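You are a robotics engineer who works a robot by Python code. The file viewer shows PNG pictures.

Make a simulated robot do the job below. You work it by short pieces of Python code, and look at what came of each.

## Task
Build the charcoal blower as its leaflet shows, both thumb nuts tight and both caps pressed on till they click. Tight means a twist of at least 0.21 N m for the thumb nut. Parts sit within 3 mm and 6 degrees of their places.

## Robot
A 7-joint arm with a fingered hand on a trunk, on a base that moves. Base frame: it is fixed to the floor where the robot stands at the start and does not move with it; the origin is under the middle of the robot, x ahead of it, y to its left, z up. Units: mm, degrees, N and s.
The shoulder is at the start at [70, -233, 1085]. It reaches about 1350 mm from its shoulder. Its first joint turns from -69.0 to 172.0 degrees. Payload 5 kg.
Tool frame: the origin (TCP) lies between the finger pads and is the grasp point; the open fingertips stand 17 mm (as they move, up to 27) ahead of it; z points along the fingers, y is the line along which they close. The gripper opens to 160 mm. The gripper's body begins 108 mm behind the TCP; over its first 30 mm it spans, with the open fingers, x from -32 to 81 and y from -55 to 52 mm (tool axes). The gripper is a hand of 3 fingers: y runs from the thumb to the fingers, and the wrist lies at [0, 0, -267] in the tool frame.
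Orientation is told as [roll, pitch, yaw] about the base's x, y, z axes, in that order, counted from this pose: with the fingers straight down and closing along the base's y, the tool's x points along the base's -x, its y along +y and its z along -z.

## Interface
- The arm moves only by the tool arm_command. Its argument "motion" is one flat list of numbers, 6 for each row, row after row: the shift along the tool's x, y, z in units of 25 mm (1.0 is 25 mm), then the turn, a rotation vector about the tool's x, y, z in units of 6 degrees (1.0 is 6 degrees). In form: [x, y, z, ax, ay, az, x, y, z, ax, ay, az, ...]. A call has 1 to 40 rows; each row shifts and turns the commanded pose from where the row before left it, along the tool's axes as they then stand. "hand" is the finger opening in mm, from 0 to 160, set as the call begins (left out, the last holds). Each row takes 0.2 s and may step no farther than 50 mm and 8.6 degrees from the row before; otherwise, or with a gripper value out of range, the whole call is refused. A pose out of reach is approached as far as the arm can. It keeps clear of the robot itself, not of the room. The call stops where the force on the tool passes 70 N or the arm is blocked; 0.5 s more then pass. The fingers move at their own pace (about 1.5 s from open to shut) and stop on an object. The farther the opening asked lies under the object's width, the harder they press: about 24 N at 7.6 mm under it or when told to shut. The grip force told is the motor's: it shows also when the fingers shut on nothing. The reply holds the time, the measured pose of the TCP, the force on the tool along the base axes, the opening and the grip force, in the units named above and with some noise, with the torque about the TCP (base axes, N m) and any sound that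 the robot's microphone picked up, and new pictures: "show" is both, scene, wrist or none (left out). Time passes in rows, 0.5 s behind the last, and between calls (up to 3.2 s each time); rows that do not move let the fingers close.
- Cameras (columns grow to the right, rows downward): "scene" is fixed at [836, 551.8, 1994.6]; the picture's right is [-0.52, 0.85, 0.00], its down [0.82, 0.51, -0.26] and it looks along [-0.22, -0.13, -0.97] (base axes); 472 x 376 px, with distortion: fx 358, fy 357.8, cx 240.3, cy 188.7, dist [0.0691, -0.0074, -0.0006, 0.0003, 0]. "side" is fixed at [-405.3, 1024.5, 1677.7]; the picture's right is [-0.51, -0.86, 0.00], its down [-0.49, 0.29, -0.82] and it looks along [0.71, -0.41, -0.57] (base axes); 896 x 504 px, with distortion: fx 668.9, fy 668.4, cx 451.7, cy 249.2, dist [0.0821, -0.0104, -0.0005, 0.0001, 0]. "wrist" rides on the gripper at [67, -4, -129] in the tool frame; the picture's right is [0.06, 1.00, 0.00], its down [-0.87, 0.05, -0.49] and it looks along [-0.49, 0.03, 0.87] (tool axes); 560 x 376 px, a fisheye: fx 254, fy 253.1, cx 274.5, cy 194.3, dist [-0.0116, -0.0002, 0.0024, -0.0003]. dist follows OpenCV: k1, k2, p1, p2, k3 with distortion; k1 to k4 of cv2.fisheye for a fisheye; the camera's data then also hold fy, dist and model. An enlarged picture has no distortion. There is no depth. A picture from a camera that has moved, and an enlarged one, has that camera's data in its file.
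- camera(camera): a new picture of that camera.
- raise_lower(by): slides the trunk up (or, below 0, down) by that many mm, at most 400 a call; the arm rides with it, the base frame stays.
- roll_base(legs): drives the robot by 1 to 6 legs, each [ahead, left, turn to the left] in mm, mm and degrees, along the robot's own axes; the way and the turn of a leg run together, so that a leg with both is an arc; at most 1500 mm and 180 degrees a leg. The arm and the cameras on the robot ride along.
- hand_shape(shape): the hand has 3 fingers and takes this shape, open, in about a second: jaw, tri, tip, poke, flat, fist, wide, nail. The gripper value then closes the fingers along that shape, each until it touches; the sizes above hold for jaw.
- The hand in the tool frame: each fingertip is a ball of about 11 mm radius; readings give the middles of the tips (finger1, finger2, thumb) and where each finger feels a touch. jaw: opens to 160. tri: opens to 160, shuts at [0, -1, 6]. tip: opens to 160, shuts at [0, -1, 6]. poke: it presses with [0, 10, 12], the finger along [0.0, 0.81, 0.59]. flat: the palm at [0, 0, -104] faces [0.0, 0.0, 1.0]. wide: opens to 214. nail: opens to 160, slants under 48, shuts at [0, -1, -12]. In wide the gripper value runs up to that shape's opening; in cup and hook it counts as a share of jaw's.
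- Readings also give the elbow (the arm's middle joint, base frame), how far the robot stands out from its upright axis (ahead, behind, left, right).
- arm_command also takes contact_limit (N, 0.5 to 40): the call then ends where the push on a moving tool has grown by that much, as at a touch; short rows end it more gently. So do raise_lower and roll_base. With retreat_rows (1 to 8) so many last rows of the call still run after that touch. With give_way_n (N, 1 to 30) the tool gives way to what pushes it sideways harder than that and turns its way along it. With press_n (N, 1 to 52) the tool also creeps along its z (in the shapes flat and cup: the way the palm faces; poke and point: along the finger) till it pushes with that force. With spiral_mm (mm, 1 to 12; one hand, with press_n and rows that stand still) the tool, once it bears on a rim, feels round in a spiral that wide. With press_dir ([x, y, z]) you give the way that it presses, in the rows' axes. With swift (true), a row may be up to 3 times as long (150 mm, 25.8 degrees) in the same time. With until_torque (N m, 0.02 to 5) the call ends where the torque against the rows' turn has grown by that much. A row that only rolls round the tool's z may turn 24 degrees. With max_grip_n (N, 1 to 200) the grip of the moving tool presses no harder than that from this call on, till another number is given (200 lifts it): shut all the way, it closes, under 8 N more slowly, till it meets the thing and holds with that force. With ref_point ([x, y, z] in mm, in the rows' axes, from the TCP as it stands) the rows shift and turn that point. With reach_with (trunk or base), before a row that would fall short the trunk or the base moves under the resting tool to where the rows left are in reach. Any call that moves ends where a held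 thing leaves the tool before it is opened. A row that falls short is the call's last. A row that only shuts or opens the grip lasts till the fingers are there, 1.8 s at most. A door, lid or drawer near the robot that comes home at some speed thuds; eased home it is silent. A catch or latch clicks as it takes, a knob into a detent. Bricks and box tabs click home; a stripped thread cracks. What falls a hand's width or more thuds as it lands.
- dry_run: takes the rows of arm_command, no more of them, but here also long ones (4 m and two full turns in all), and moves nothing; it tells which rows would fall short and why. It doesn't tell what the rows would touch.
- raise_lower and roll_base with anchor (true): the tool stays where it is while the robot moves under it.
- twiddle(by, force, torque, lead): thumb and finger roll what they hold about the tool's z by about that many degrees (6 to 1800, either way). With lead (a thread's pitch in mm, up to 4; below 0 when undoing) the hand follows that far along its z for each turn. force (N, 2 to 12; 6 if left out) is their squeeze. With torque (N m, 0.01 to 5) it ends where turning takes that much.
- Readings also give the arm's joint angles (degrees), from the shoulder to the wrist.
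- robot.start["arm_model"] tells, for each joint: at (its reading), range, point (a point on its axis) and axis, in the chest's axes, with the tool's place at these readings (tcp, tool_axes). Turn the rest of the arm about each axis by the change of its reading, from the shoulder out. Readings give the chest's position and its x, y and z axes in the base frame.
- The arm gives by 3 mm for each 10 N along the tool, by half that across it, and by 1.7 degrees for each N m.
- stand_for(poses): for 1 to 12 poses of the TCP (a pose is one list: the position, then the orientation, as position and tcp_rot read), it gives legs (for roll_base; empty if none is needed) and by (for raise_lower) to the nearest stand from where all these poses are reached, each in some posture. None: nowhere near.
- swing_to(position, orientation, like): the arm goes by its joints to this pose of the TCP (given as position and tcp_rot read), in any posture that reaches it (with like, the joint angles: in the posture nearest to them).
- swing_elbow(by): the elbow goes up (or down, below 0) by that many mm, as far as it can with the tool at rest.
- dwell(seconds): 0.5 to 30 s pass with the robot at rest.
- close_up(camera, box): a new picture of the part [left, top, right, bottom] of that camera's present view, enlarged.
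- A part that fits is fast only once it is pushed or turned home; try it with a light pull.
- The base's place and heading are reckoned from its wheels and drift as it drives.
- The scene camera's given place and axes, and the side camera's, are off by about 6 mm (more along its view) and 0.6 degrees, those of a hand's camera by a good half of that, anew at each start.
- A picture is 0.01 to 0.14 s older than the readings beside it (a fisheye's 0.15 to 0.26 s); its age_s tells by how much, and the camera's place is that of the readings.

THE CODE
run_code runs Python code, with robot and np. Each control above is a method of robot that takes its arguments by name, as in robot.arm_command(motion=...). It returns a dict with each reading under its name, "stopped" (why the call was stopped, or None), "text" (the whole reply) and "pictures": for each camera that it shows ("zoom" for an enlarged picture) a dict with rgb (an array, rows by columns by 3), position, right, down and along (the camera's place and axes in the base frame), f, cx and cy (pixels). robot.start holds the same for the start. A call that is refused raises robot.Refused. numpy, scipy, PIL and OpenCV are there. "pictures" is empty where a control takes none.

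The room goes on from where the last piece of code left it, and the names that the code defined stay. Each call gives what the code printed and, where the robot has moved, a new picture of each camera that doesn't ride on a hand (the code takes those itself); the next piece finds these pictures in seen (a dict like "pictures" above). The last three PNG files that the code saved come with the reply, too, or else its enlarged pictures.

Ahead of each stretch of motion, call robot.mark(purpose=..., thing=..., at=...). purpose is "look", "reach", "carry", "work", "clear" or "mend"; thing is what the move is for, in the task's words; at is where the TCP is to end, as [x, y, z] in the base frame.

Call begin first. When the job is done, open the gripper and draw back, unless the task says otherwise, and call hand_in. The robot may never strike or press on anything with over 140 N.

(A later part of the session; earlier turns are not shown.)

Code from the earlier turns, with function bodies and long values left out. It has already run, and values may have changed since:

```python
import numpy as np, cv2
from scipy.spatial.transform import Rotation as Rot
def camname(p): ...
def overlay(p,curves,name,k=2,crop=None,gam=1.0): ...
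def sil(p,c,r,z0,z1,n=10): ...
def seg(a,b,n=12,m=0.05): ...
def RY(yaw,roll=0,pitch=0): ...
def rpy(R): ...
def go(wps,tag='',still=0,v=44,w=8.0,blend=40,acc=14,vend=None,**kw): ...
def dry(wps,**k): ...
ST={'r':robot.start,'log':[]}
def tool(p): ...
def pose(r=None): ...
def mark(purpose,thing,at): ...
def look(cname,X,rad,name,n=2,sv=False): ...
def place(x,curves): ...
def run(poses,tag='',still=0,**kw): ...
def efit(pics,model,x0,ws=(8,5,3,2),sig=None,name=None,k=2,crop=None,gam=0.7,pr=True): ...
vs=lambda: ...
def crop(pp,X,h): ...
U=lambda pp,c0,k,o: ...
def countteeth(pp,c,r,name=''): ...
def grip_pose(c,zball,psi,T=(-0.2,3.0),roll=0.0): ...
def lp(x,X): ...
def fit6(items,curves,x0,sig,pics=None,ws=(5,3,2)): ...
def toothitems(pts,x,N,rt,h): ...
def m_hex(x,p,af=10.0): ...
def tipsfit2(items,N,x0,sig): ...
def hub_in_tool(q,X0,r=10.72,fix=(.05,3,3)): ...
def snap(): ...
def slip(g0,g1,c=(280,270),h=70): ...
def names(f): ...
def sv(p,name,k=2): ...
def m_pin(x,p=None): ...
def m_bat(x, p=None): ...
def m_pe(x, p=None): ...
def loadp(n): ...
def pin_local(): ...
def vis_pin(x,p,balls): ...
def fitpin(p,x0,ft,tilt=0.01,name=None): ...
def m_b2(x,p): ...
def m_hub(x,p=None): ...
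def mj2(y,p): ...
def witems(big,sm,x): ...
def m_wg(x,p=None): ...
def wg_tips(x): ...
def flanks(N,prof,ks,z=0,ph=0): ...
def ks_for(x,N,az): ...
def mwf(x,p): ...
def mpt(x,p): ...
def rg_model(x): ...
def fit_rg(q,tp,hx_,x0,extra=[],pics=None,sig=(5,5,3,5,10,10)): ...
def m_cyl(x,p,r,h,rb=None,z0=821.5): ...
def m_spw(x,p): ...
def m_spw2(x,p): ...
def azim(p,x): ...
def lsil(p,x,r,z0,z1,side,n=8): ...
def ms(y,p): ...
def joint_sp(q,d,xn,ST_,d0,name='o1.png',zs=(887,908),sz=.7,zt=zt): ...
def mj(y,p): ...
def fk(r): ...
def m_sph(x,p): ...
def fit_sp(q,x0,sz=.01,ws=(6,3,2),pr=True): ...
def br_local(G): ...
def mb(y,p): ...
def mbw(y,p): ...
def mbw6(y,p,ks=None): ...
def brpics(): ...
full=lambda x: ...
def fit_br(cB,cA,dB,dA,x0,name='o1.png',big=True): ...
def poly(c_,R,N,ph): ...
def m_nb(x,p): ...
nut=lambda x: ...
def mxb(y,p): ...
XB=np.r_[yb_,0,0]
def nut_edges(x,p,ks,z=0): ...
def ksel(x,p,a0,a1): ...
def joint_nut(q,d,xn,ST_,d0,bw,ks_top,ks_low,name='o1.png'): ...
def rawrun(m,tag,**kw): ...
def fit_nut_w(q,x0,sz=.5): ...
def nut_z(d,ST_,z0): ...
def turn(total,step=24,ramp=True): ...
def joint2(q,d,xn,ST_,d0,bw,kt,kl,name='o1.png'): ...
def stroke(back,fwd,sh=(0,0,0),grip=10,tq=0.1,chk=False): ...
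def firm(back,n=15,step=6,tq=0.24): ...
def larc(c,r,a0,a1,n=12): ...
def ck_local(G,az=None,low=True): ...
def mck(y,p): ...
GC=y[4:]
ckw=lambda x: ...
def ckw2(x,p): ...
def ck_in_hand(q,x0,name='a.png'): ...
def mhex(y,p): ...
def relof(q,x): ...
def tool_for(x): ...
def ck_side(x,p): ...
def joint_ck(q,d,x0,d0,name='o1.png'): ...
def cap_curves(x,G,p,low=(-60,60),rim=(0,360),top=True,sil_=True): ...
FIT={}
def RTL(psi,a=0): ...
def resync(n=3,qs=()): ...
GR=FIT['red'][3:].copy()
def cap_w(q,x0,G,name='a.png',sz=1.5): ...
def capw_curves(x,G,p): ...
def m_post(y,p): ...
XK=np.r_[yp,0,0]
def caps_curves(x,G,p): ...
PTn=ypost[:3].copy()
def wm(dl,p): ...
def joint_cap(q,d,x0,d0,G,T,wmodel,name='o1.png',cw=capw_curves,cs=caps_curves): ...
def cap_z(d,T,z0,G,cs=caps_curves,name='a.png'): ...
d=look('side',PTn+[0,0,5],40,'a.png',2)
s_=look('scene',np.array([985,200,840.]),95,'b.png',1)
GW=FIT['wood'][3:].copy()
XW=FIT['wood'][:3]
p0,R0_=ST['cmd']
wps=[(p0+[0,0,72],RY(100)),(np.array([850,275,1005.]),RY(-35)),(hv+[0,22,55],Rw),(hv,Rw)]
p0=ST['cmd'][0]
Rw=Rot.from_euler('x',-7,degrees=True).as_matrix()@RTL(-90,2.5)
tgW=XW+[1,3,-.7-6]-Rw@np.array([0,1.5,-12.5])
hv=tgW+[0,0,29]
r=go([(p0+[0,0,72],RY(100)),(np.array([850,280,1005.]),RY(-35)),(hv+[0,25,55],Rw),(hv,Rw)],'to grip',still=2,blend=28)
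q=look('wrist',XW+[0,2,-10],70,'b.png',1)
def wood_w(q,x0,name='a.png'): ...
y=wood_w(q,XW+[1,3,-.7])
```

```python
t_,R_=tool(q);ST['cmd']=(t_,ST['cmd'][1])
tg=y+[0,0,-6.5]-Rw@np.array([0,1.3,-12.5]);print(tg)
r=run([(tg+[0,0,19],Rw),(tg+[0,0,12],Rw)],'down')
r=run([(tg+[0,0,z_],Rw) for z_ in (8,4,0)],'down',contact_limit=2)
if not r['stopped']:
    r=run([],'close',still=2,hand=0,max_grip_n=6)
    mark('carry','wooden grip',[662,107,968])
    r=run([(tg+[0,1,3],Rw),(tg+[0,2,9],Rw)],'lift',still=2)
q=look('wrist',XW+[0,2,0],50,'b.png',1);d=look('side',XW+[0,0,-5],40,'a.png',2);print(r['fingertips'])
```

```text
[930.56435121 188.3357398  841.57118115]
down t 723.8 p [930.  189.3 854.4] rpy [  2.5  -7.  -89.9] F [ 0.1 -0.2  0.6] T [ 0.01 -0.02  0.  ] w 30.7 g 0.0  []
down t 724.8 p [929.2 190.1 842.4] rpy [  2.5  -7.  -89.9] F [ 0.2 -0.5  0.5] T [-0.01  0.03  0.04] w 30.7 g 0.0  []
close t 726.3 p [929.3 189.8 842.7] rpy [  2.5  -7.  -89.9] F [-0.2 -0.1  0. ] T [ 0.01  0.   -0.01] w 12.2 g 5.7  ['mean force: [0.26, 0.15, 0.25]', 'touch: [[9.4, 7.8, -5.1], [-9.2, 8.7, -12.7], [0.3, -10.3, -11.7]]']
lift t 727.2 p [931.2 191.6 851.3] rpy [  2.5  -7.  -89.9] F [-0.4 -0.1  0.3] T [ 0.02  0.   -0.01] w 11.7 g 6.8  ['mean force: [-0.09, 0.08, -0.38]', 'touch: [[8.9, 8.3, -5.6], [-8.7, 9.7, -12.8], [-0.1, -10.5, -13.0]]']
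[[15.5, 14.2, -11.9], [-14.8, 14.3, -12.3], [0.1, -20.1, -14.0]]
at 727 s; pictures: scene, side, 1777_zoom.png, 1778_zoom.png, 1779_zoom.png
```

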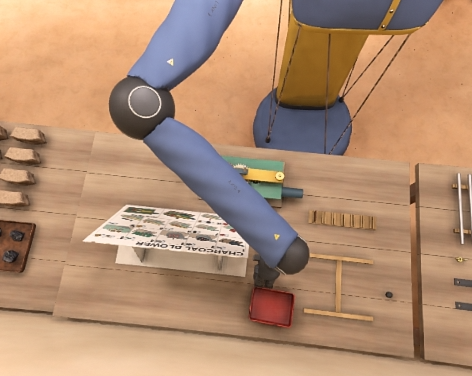

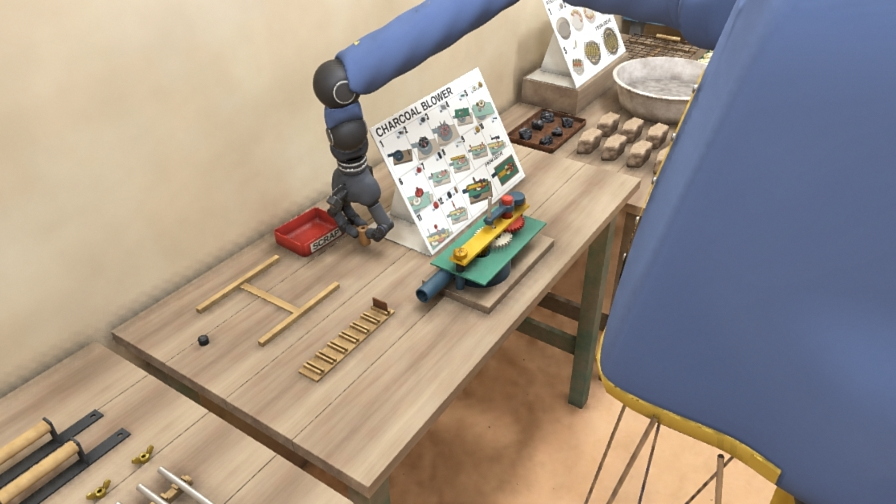

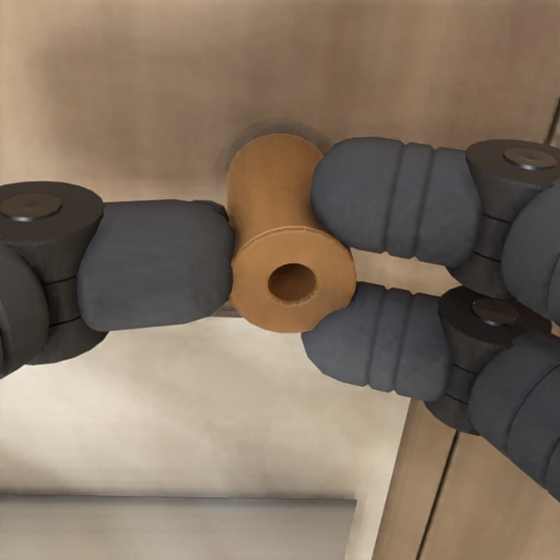

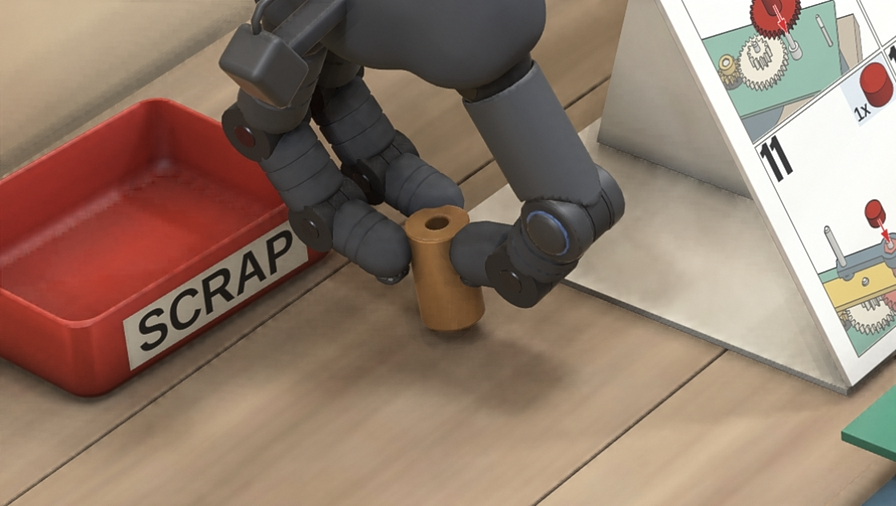

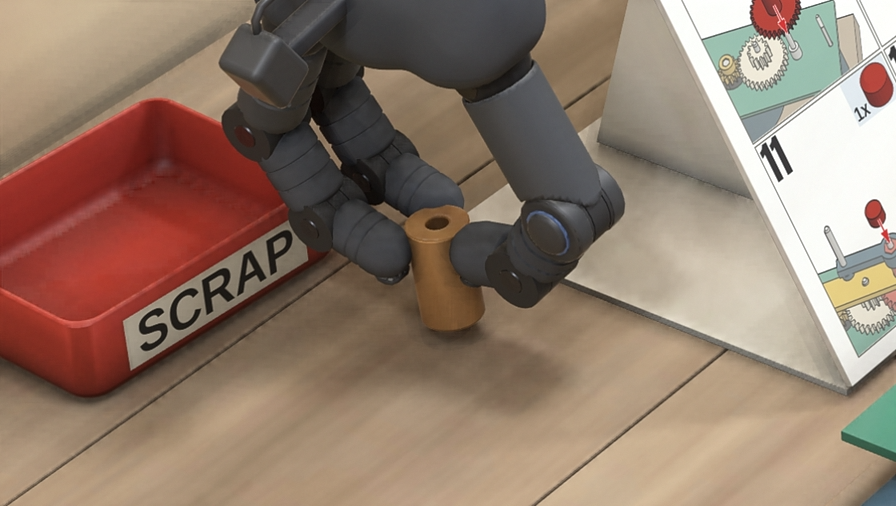

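```python
def wood_curves(x,p):
    r_,h,r2,ht=GW;az=azim(p,x);n_=np.array([-np.sin(np.radians(az)),np.cos(np.radians(az)),0])
    L=[larc([0,0,ht],r2,0,360,24),larc([0,0,-h],r_,az-45,az+60,14)]
    if camname(p)=='wrist':
        L+=[larc([0,0,-.3],r_,az-15,az+50,10),larc([0,0,0],r_,az+130,az+195,10),larc([0,0,0],r_,az-105,az-70,5),seg([0,0,-24]+r_*n_,[0,0,-h+2]+r_*n_,6,0)]
    else:
        L+=[larc([0,0,0],r_,az+100,az+260,16),larc([0,0,-.3],r_,az-60,az+20,10)]+[seg([0,0,-25]+s*r_*n_,[0,0,-h+1]+s*r_*n_,6,0) for s in(1,-1)]
    return place(x,L)
def joint_wood(q,d,x0,d0,T,wmodel=None,name='o1.png',sd=(2,2,1)):
    def mj(y,p):
        xx=np.r_[y[:3],0,y[3:5]]
        if camname(p)=='wrist': return wood_curves(xx,p)+(wmodel(y[5:8],p) if wmodel else [])
        xx[:3]-=y[5:8];return wood_curves(xx,p)
    y=efit([q,d],mj,np.r_[x0[:3],x0[4:6],d0],ws=(12,7,4,2),sig=[2,2,2,4,4,*sd],name=name,k=1.8,crop=[(90,0,450,560),crop(d,x0[:3]-[0,0,25],140)])
    xx=np.r_[y[:3],0,y[3:5]];b=place(xx,[np.array([[0,0,-GW[1]]])])[0][0]
    print('bottom-target',(b-T-y[5:8]).round(2),'top-target',(xx[:3]-T-y[5:8]).round(2));return xx,y[5:8]
t_,R_=tool(q)
xw,dlw=joint_wood(q,d,np.r_[t_+R_@np.array([0,1.3,-12.5])+[1,0,6.5],0,0,3],[1.3,4,0],XW)
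trel,Rrel=relof(q,xw);print(trel,Rrel[:,2])
dP=look('side',np.array([660,75,965.]),42,'a.png',3);sP=look('scene',np.array([660,75,965.]),70,'a.png',2)
yp=efit([dP],lambda y,p:ck_side(np.r_[y,0,0],p)[6:],XK[:4],sig=[.5,.5,.3,2],name='a.png',k=1.4);overlay(sP,[],'b.png',1.5)
```

```text
fit [930.89 194.59 871.39  -3.19   2.81   1.48   4.54   0.26] n 142 med 0.46 inl 0.85
bottom-target [ -2.51   2.69 -28.85] top-target [-0.58  4.9  10.67]
[  0.66499687   1.65651586 -20.33965831] [-0.0650037   0.09363222 -0.99348252]
fit [659.89  37.52 946.32  88.54] n 52 med 0.25 inl 0.98
at 727 s; pictures: o1.png, a.png, b.png
```

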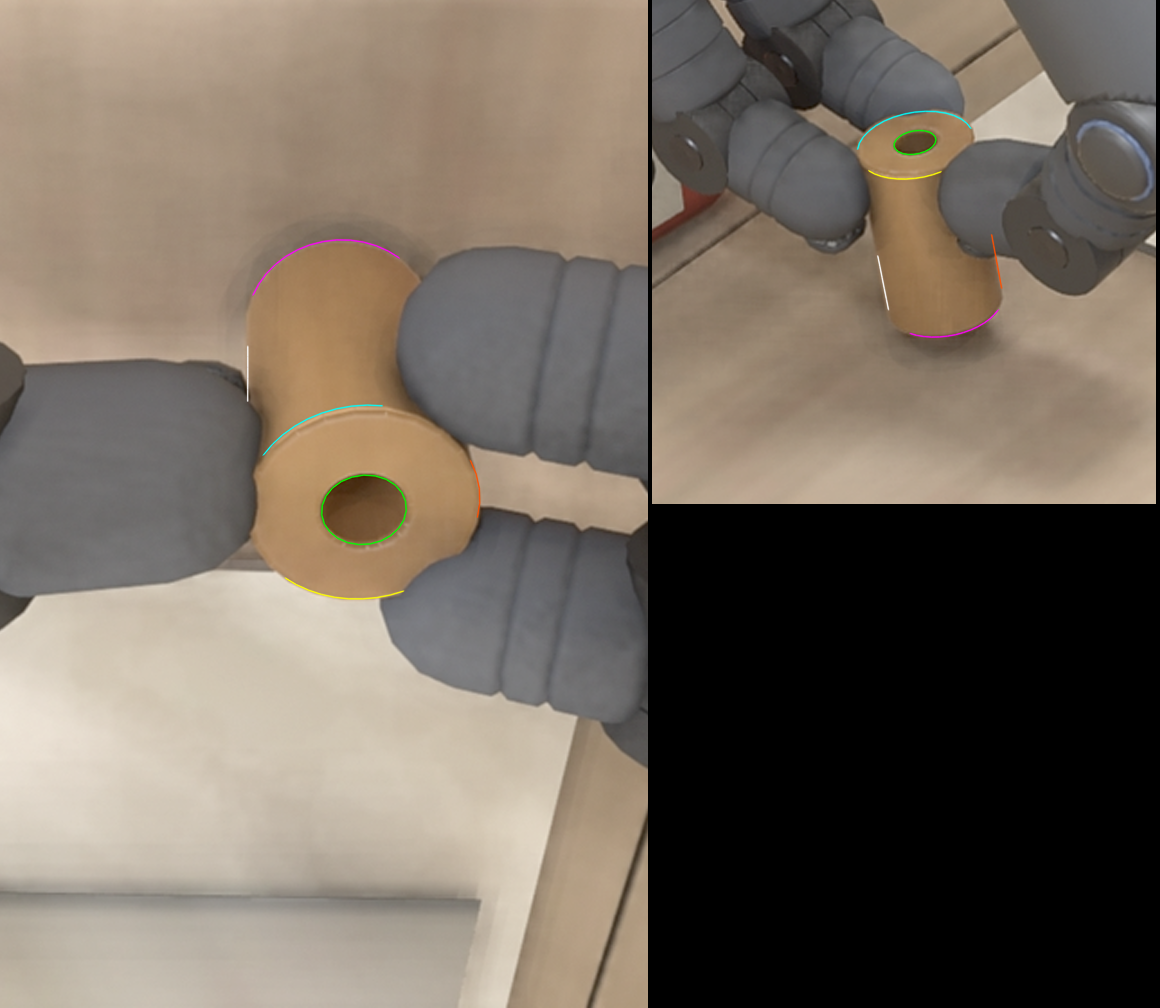

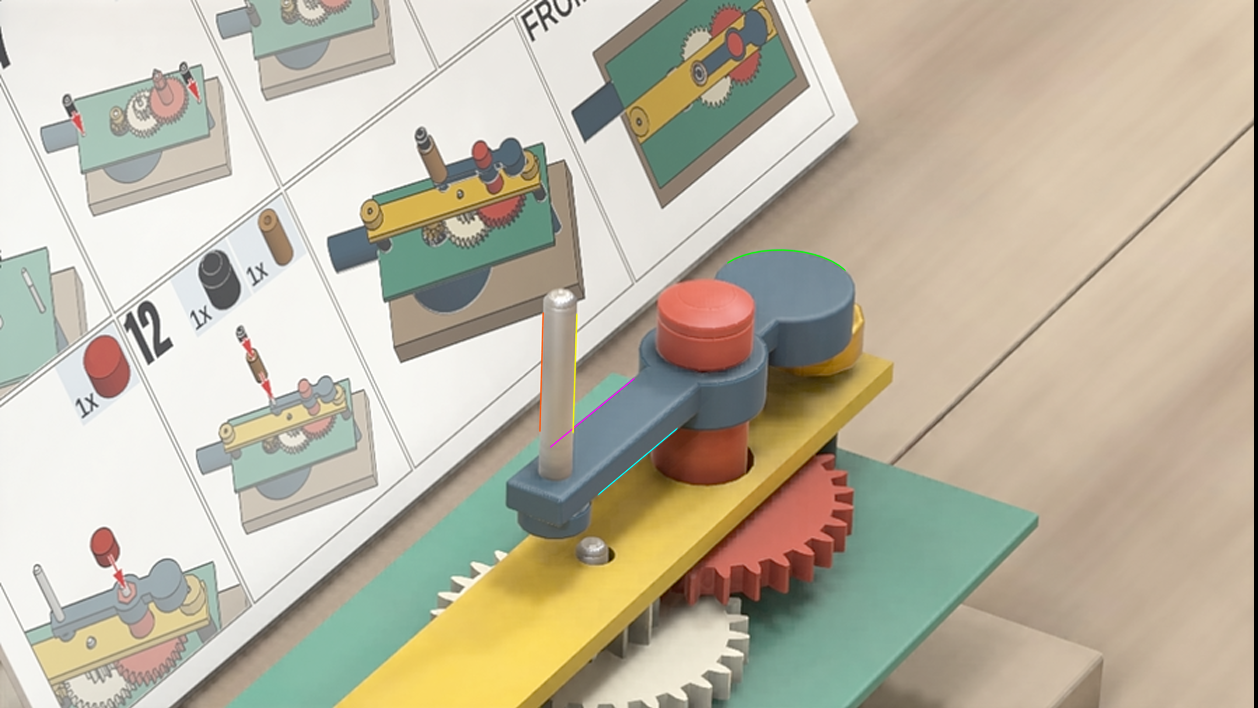

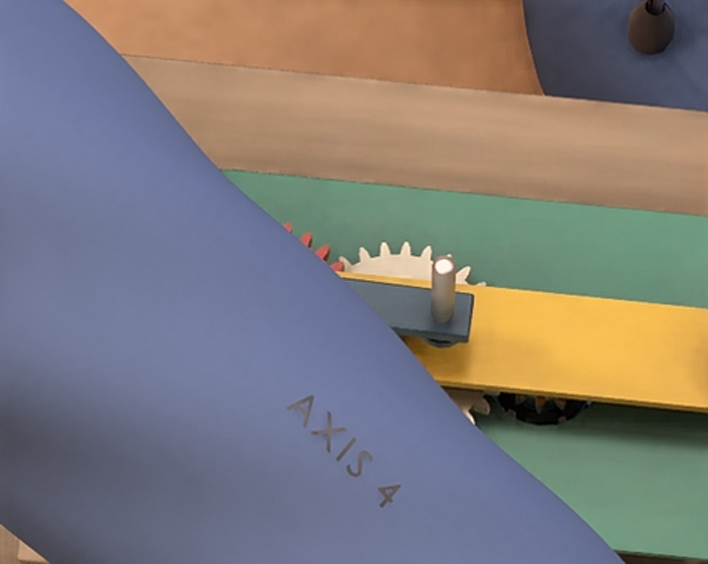

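```python
XK=np.r_[yp,0,0];pin0=place(XK,[np.array([[GC[6],0,49.3]])])[0][0]
def m_pin(y,p):
    az=azim(p,np.r_[y[0],y[1],980,0,0,0]);n_=np.array([-np.sin(np.radians(az)),np.cos(np.radians(az)),0])
    T=np.array(y[:3]);Bt=np.array([y[0]+y[3],y[1]+y[4],946.4])
    L=[seg(Bt+(T-Bt)*(.15 if camname(p)=='side' else .1)+s*3.9*n_,Bt+(T-Bt)*.92+s*3.9*n_,10,0) for s in(1,-1)]
    L+=[larc(T-[0,0,.1],2.4,az+140,az+220,6)] if camname(p)=='side' else [larc(T-[0,0,2.2],3.8,az+100,az+260,14)]
    return L+[larc(Bt,3.9,az-60,az+60,8)]
ypin=efit([dP,sP],m_pin,np.r_[pin0,0,0],sig=[1,1,1,.5,.5],ws=(5,3,2),name='b.png',k=3,crop=[crop(p_,pin0-[0,0,22],90) for p_ in (dP,sP)]);print(pin0)
PIN=ypin[:3].copy()
tg,Rt=tool_for(np.r_[PIN+[1.2,2.6,-.4+GW[1]+5],16,0,0]);print(tg,rpy(Rt))
ST['cmd']=resync(1,[q])
wps=[(np.array([920,235,915.]),Rw),(np.array([770,215,1040.]),Rt),(tg+[0,0,30],Rt),(tg,Rt)]
dry(wps)
```

```text
fit [662.01 104.76 996.07  -0.27  -0.06] n 76 med 0.48 inl 0.84
[661.61629187 105.161402   995.61771415]
[ 664.00605268  105.51272109 1019.98279511] [  5.38402138  -3.72706545 -74.19938942]
14 every row is in reach
fingertips at the last pose, as now bent (base frame): [[552.0, 398.0, 1033.0], [572.0, 376.0, 1035.0], [536.0, 364.0, 1033.0]]
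at 727 s; pictures: scene, side, b.png
```

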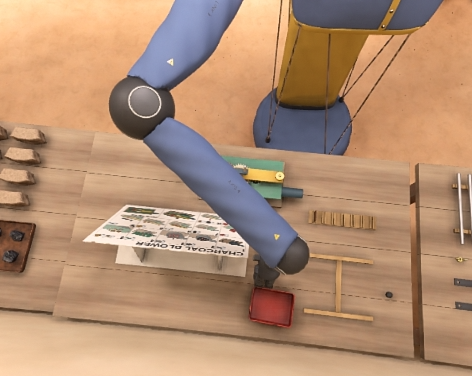

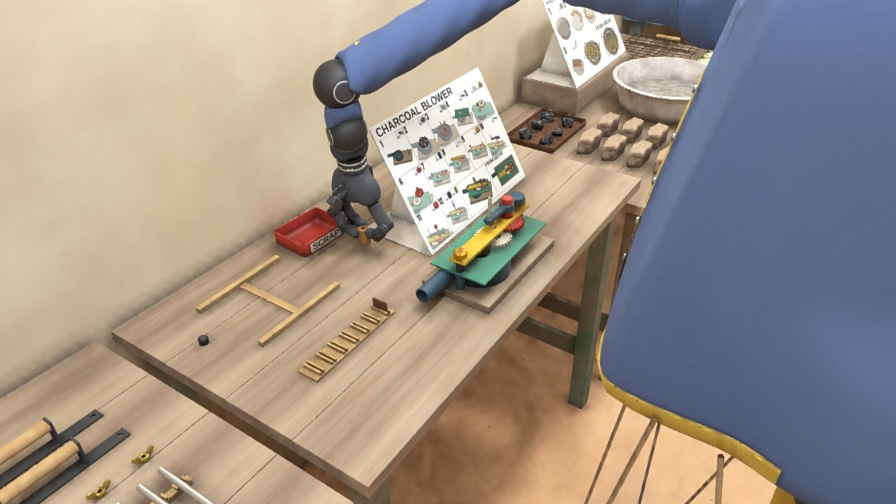

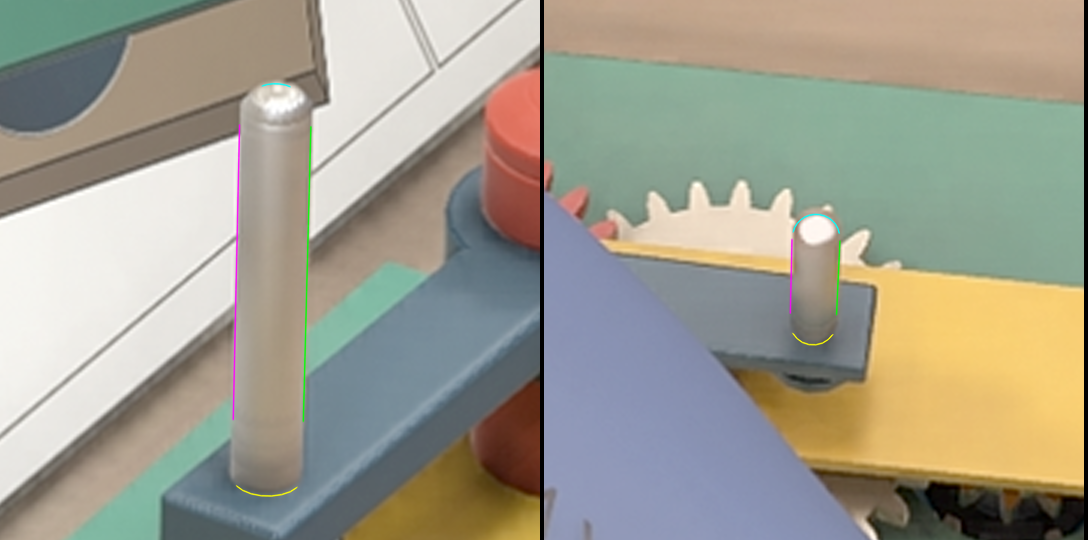

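```python
PIN=np.array([661.8,104.9,996.1])
r=go(wps,'carry',still=2,v=42,blend=25,acc=12)
d=look('side',PIN+[0,0,15],42,'a.png',2);q=look('wrist',PIN+[0,0,15],55,'b.png',1)
def wm2(dl,p):
    x=XK+np.r_[dl,0,0,0];wa=GC[4]
    return place(XB+np.r_[dl+[-.2,0,0],0,0,0],[seg([30,18,0],[80,18,0],12,0),seg([30,-18,0],[80,-18,0],12,0)])+place(x,[seg([GC[5],-6,-7],[GC[5],6,-7],6,0)])+sil(p,np.r_[PIN[:2],970]+dl,3.9,952+dl[2],985+dl[2],8)
t_,R_=tool(q);tt=t_+R_@trel
overlay(q,wood_curves(np.r_[tt,0,0,0],q)+wm2(np.array([1.2,2.6,-.4]),q),'a.png',1.6);overlay(d,wood_curves(np.r_[tt-[1.2,2.6,-.4],0,0,0],d),'b.png',1.5)
```

```text
carry t 730.9 p [ 662.6  105.  1022.1] rpy [  5.3  -3.6 -74.1] F [0.2 1.1 0.4] T [-0.03 -0.01  0.  ] w 10.8 g 5.9  ['mean force: [0.51, 0.05, -0.33]', 'touch: [[8.7, 7.1, -6.6], [-8.9, 7.1, -9.5], [-0.1, -10.0, -12.5]]']
at 731 s; pictures: scene, side, a.png, b.png
```

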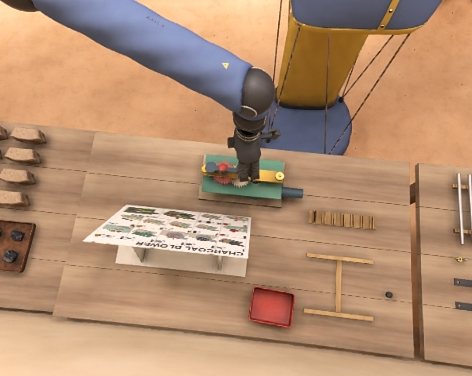

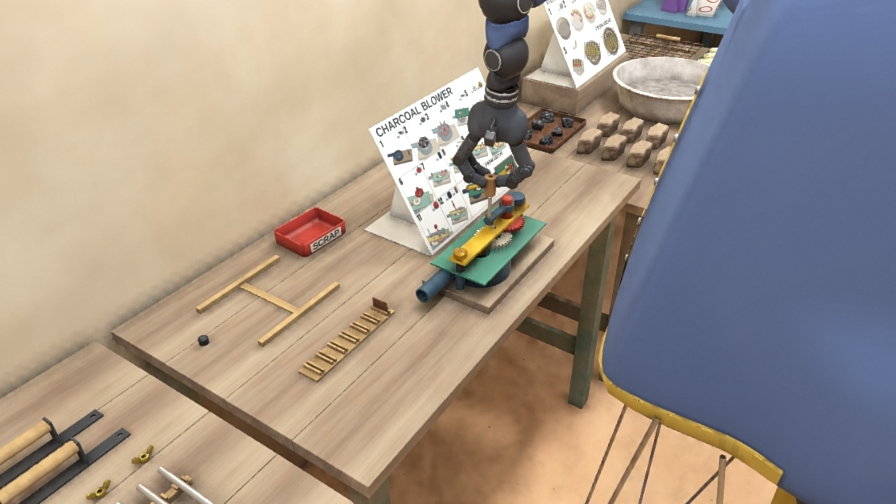

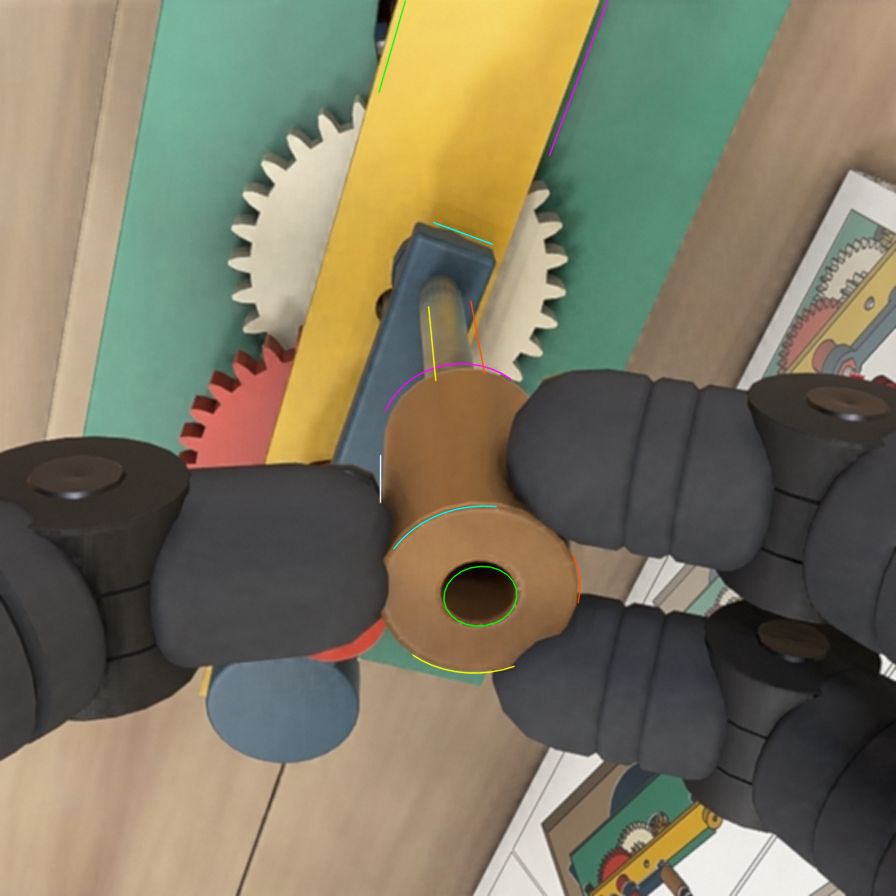

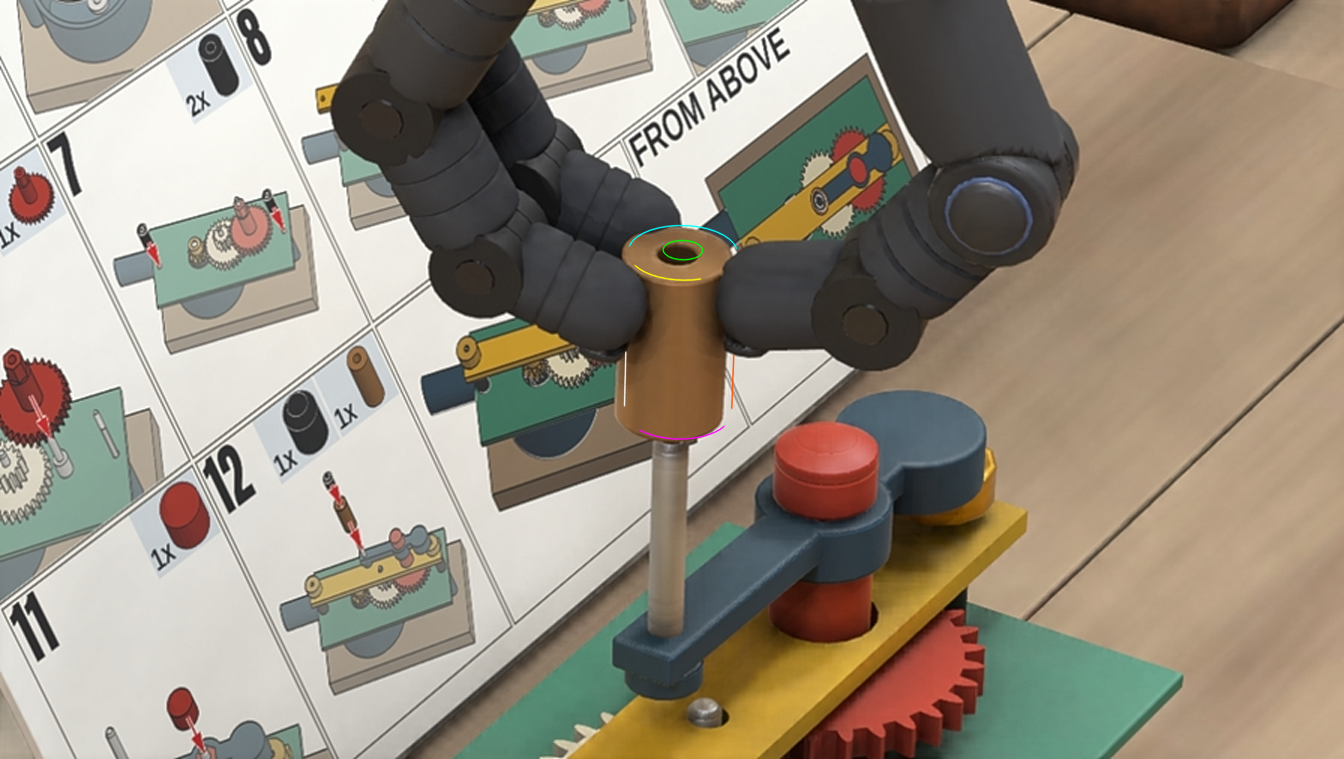

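```python
def wm2(dl,p):
    x=XK+np.r_[dl,0,0,0];wa=GC[4];c=[-GC[2],0,0];az=azim(p,np.r_[place(x,[np.array([c])])[0][0],x[3:]])
    return place(XB+np.r_[dl+[-.2,0,0],0,0,0],[seg([-5,18,0],[50,18,0],10,0),seg([20,-18,0],[50,-18,0],8,0)])+place(x,[seg([GC[5],-6,-7],[GC[5],6,-7],6,0),larc(c,GC[3],az+110,az+250,14)])+sil(p,np.r_[PIN[:2],970]+dl,3.9,952+dl[2],975+dl[2],8)
xw,dl=joint_wood(q,d,np.r_[tt,0,0,1],[-.5,2.3,-.4],PIN,wm2,sd=(2,2,.7))
s_=look('scene',PIN+[0,0,15],50,'a.png',2);overlay(s_,wood_curves(xw-np.r_[dl,0,0,0],s_),'b.png',1.8)
```

```text
fit [ 662.5   105.19 1040.28   -1.15   -1.68   -0.39    2.28    0.12] n 195 med 0.41 inl 0.87
bottom-target [ 2.25 -2.78  4.45] top-target [ 1.1  -1.99 44.06]
at 731 s; pictures: o1.png, b.png
```

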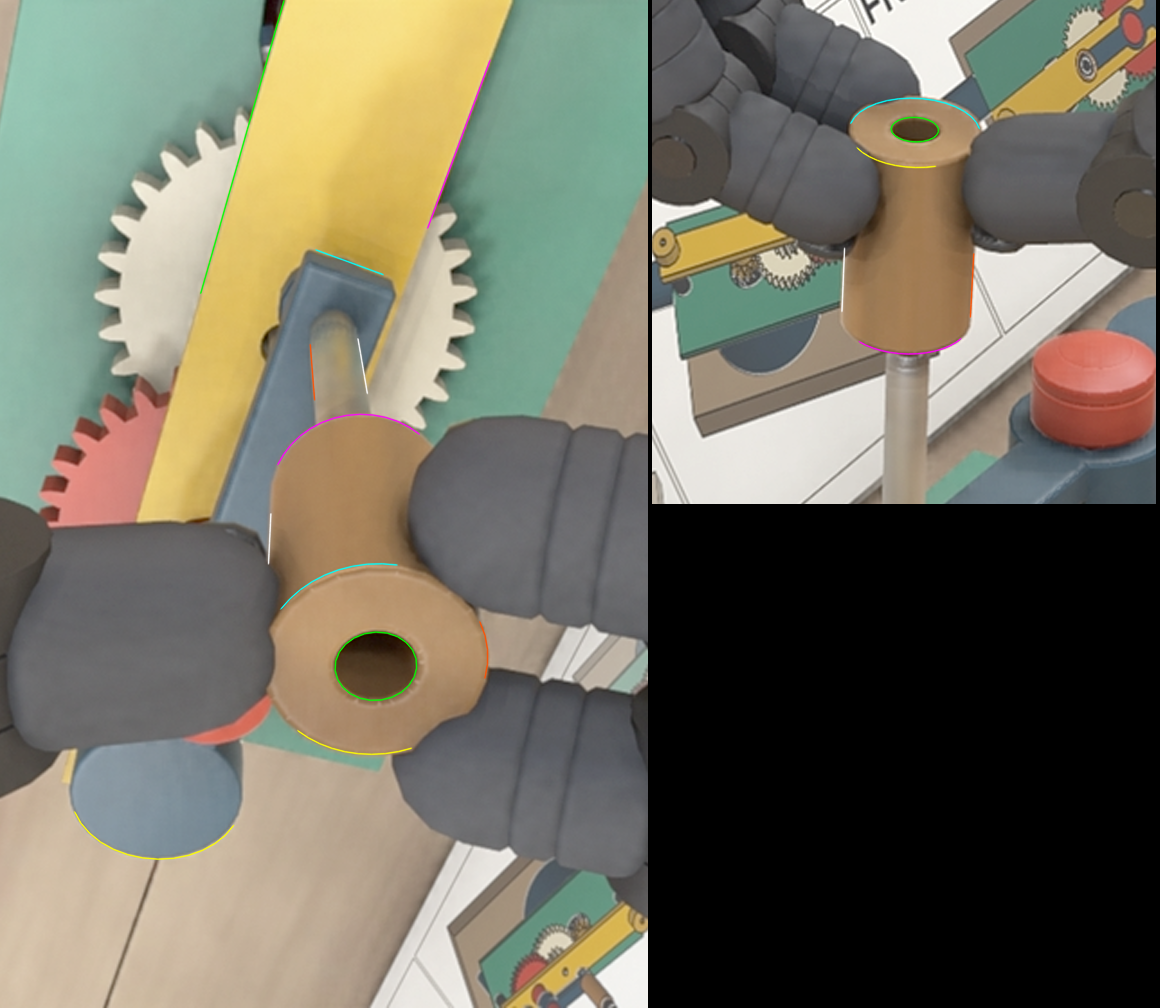

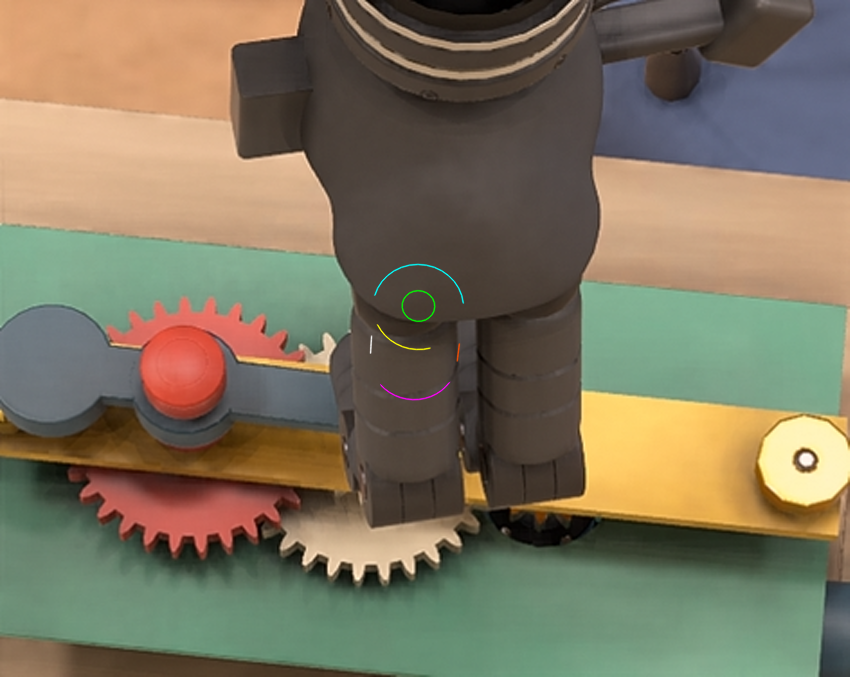

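```python
trel,Rrel=relof(q,xw);ST['cmd']=(t_,R_)
tg,Rt=tool_for(np.r_[PIN+dl+[0,0,GW[1]+2],0,0,0]);print(tg,rpy(Rt),t_)
r=run([(tg+[0,0,1],Rt),(tg,Rt)],'align',still=2)
d=look('side',PIN+[0,0,15],42,'a.png',2);q=look('wrist',PIN+[0,0,15],55,'b.png',1)
t_,R_=tool(q);xw,dl=joint_wood(q,d,np.r_[t_+R_@trel,0,0,0],dl,PIN,wm2,sd=(2,2,1))
```

```text
[ 661.75572171  105.88575669 1018.43331774] [  4.01947159  -2.13255282 -73.97948584] [ 663.41895536  103.51248307 1020.91034162]
align t 731.8 p [ 662.2  106.8 1019.8] rpy [  3.8  -2.1 -74.1] F [ 0.8 -1.2 -0.1] T [ 0.   -0.01  0.  ] w 10.8 g 6.1  ['mean force: [-0.16, -0.06, 0.02]', 'touch: [[8.9, 6.5, -6.0], [-9.6, 7.3, -9.8], [-0.3, -10.6, -12.2]]']
fit [ 660.22  107.08 1036.66   -0.09    0.4    -1.42    3.63    0.43] n 193 med 0.49 inl 0.82
bottom-target [-0.44 -1.51  0.51] top-target [-0.16 -1.45 40.13]
at 732 s; pictures: scene, side, o1.png
```

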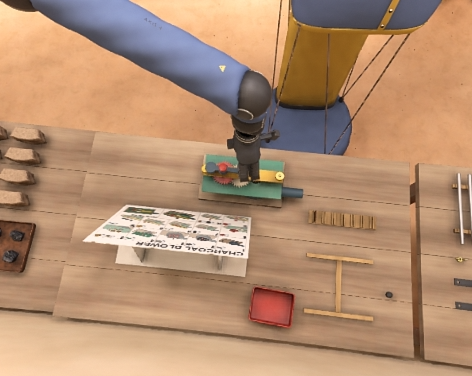

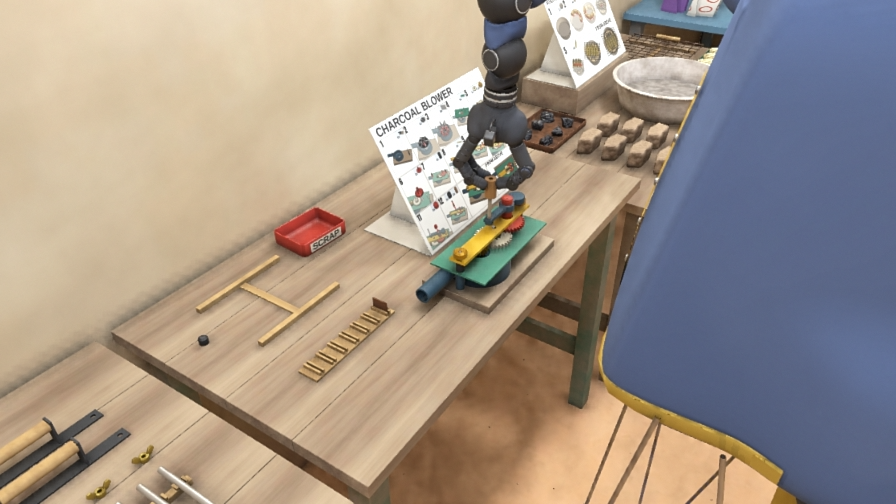

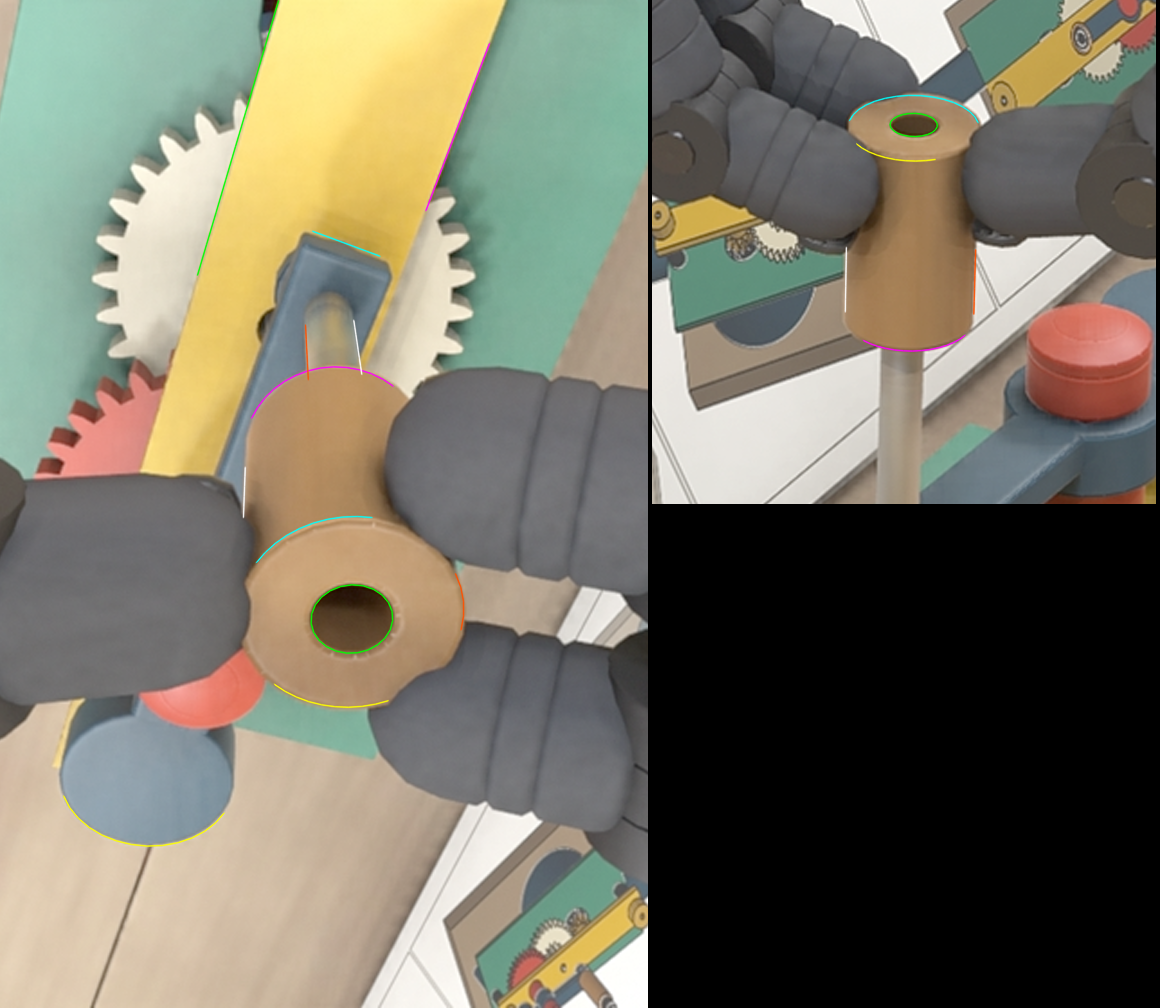

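```python
p0,R0_=ST['cmd'];p0=p0+[.6,1.25,0]
mark('carry','wooden grip',p0-[0,0,51])
r=run([(p0,R0_)],'shift')
r=run([(p0-[0,0,z_],R0_) for z_ in (1,2,3.5,5,8,12,17,22,27,32,37,42,46,48.5,50.5,52,53.5,55)],'lower',contact_limit=3)
d=look('side',PIN+[0,0,-10],42,'a.png',2);print(p0-ST['cmd'][0])
overlay(d,[],'a.png',1.5)
```

```text
shift t 732.3 p [ 661.7  108.3 1018.5] rpy [  3.8  -2.1 -74.1] F [-0.1 -1.1 -0.1] T [0.   0.01 0.01] w 10.8 g 5.9  ['touch: [[9.4, 6.9, -5.8], [-8.6, 8.0, -9.6], [-0.3, -9.6, -12.0]]']
lower t 736.2 p [661.6 109.7 964. ] rpy [  3.8  -2.1 -74.1] F [-0.2  0.5  3.1] T [-0.05  0.01  0.01] w 10.8 g 5.8  ['touch: [[8.6, 7.7, -10.0], [-9.2, 8.2, -8.0], [-0.4, -9.7, -12.9]]']
[ 0.  0. 55.]
at 736 s; pictures: scene, side, a.png
```

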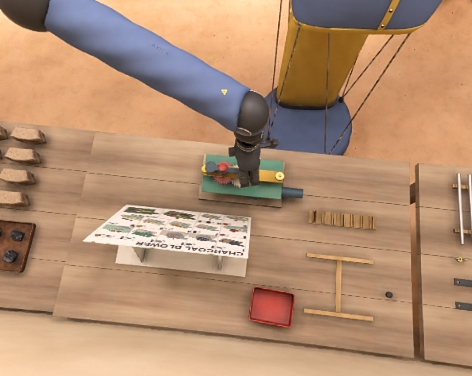

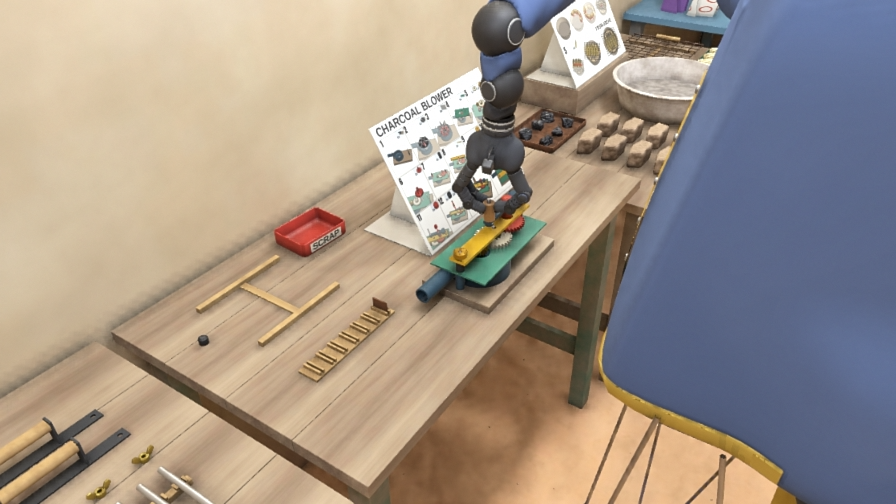

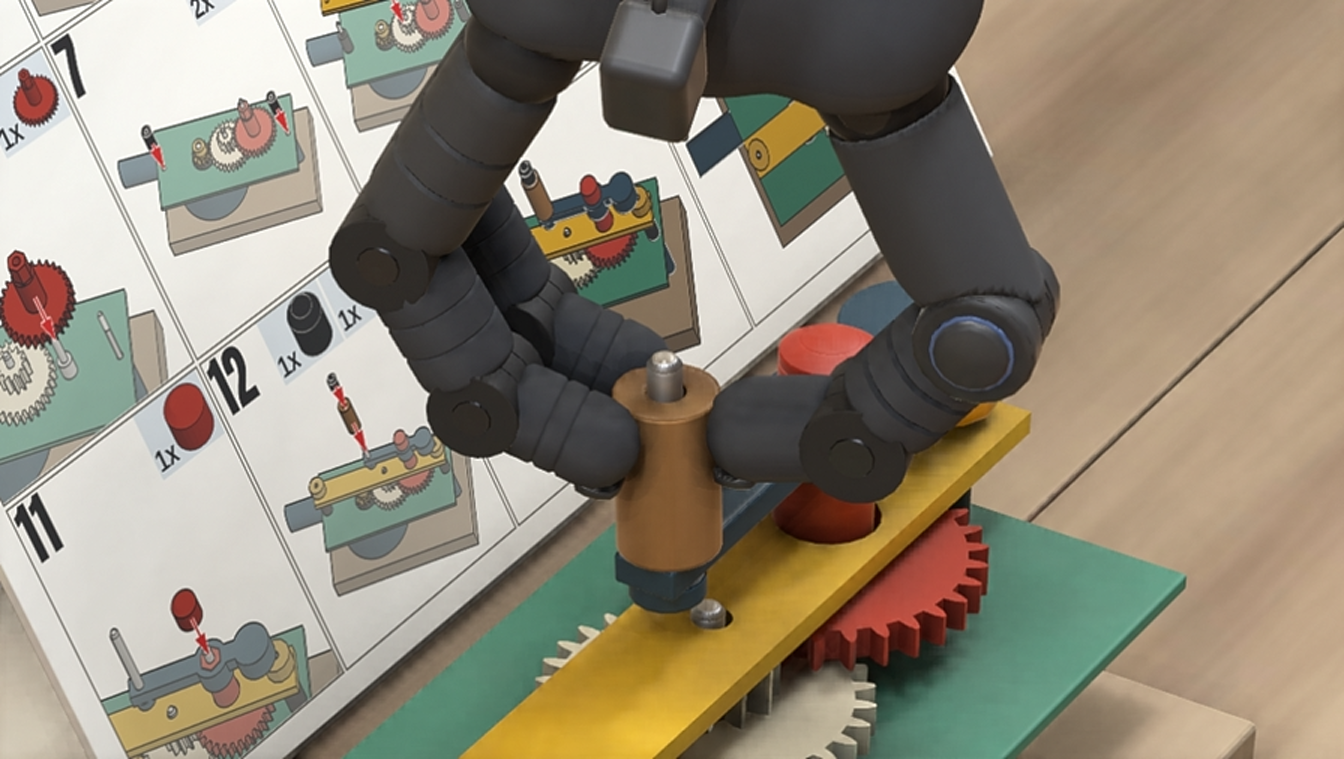

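```python
p0,R0_=ST['cmd'];mark('clear','wooden grip',p0+[0,0,55])
r=run([(p0+[0,0,2],R0_),(p0+[0,0,3.5],R0_)],'ease')
r=run([],'open',still=1,hand=28)
ST['cmd']=resync(2);p0=ST['cmd'][0]
GK=FIT['black'][3:].copy();GK[0]=8.85;XKc=FIT['black'][:3]
Rg=RTL(-74,1);tgK=XKc+[1.2,3.8,-1.6]-Rg@np.array([0,2.5,-13.4]);hv=tgK+[0,0,22]
mark('reach','black cap',tgK)
r=go([(p0+[0,0,55],Rg),(np.array([760,290,1005.]),Rg),(hv+[0,-5,65],Rg),(hv,Rg)],'to cap',still=2,blend=25)
q=look('wrist',XKc+[0,2,0],45,'b.png',1)
y=cap_w(q,XKc+[1.2,3.8,-1.6],GK)
```

```text
ease t 736.9 p [661.4 109.4 966.8] rpy [  3.8  -2.1 -74.1] F [-1.3 -0.4 -0.6] T [-0.02 -0.    0.01] w 10.8 g 5.6  ['touch: [[9.1, 8.1, -9.6], [-8.9, 7.9, -9.6], [0.0, -9.7, -12.9]]']
open t 738.4 p [663.3 109.3 967.1] rpy [  3.8  -2.1 -74.1] F [ 0.8  0.1 -0.3] T [-0.   -0.01  0.01] w 27.7 g 0.1  ['mean force: [0.0, -0.07, 0.16]']
to cap t 742.9 p [977.  590.2 841.4] rpy [  1.1  -0.1 -74.1] F [-0.1  1.   0.2] T [-0.02  0.01  0.01] w 27.7 g 0.1  ['mean force: [-0.19, 0.34, 0.09]']
fit [978.15 593.22 830.89] n 50 med 0.26 inl 0.74
[976.11347498 590.31066733 841.17459046] [ 2.26  2.55 10.34]
at 743 s; pictures: scene, side, a.png
```

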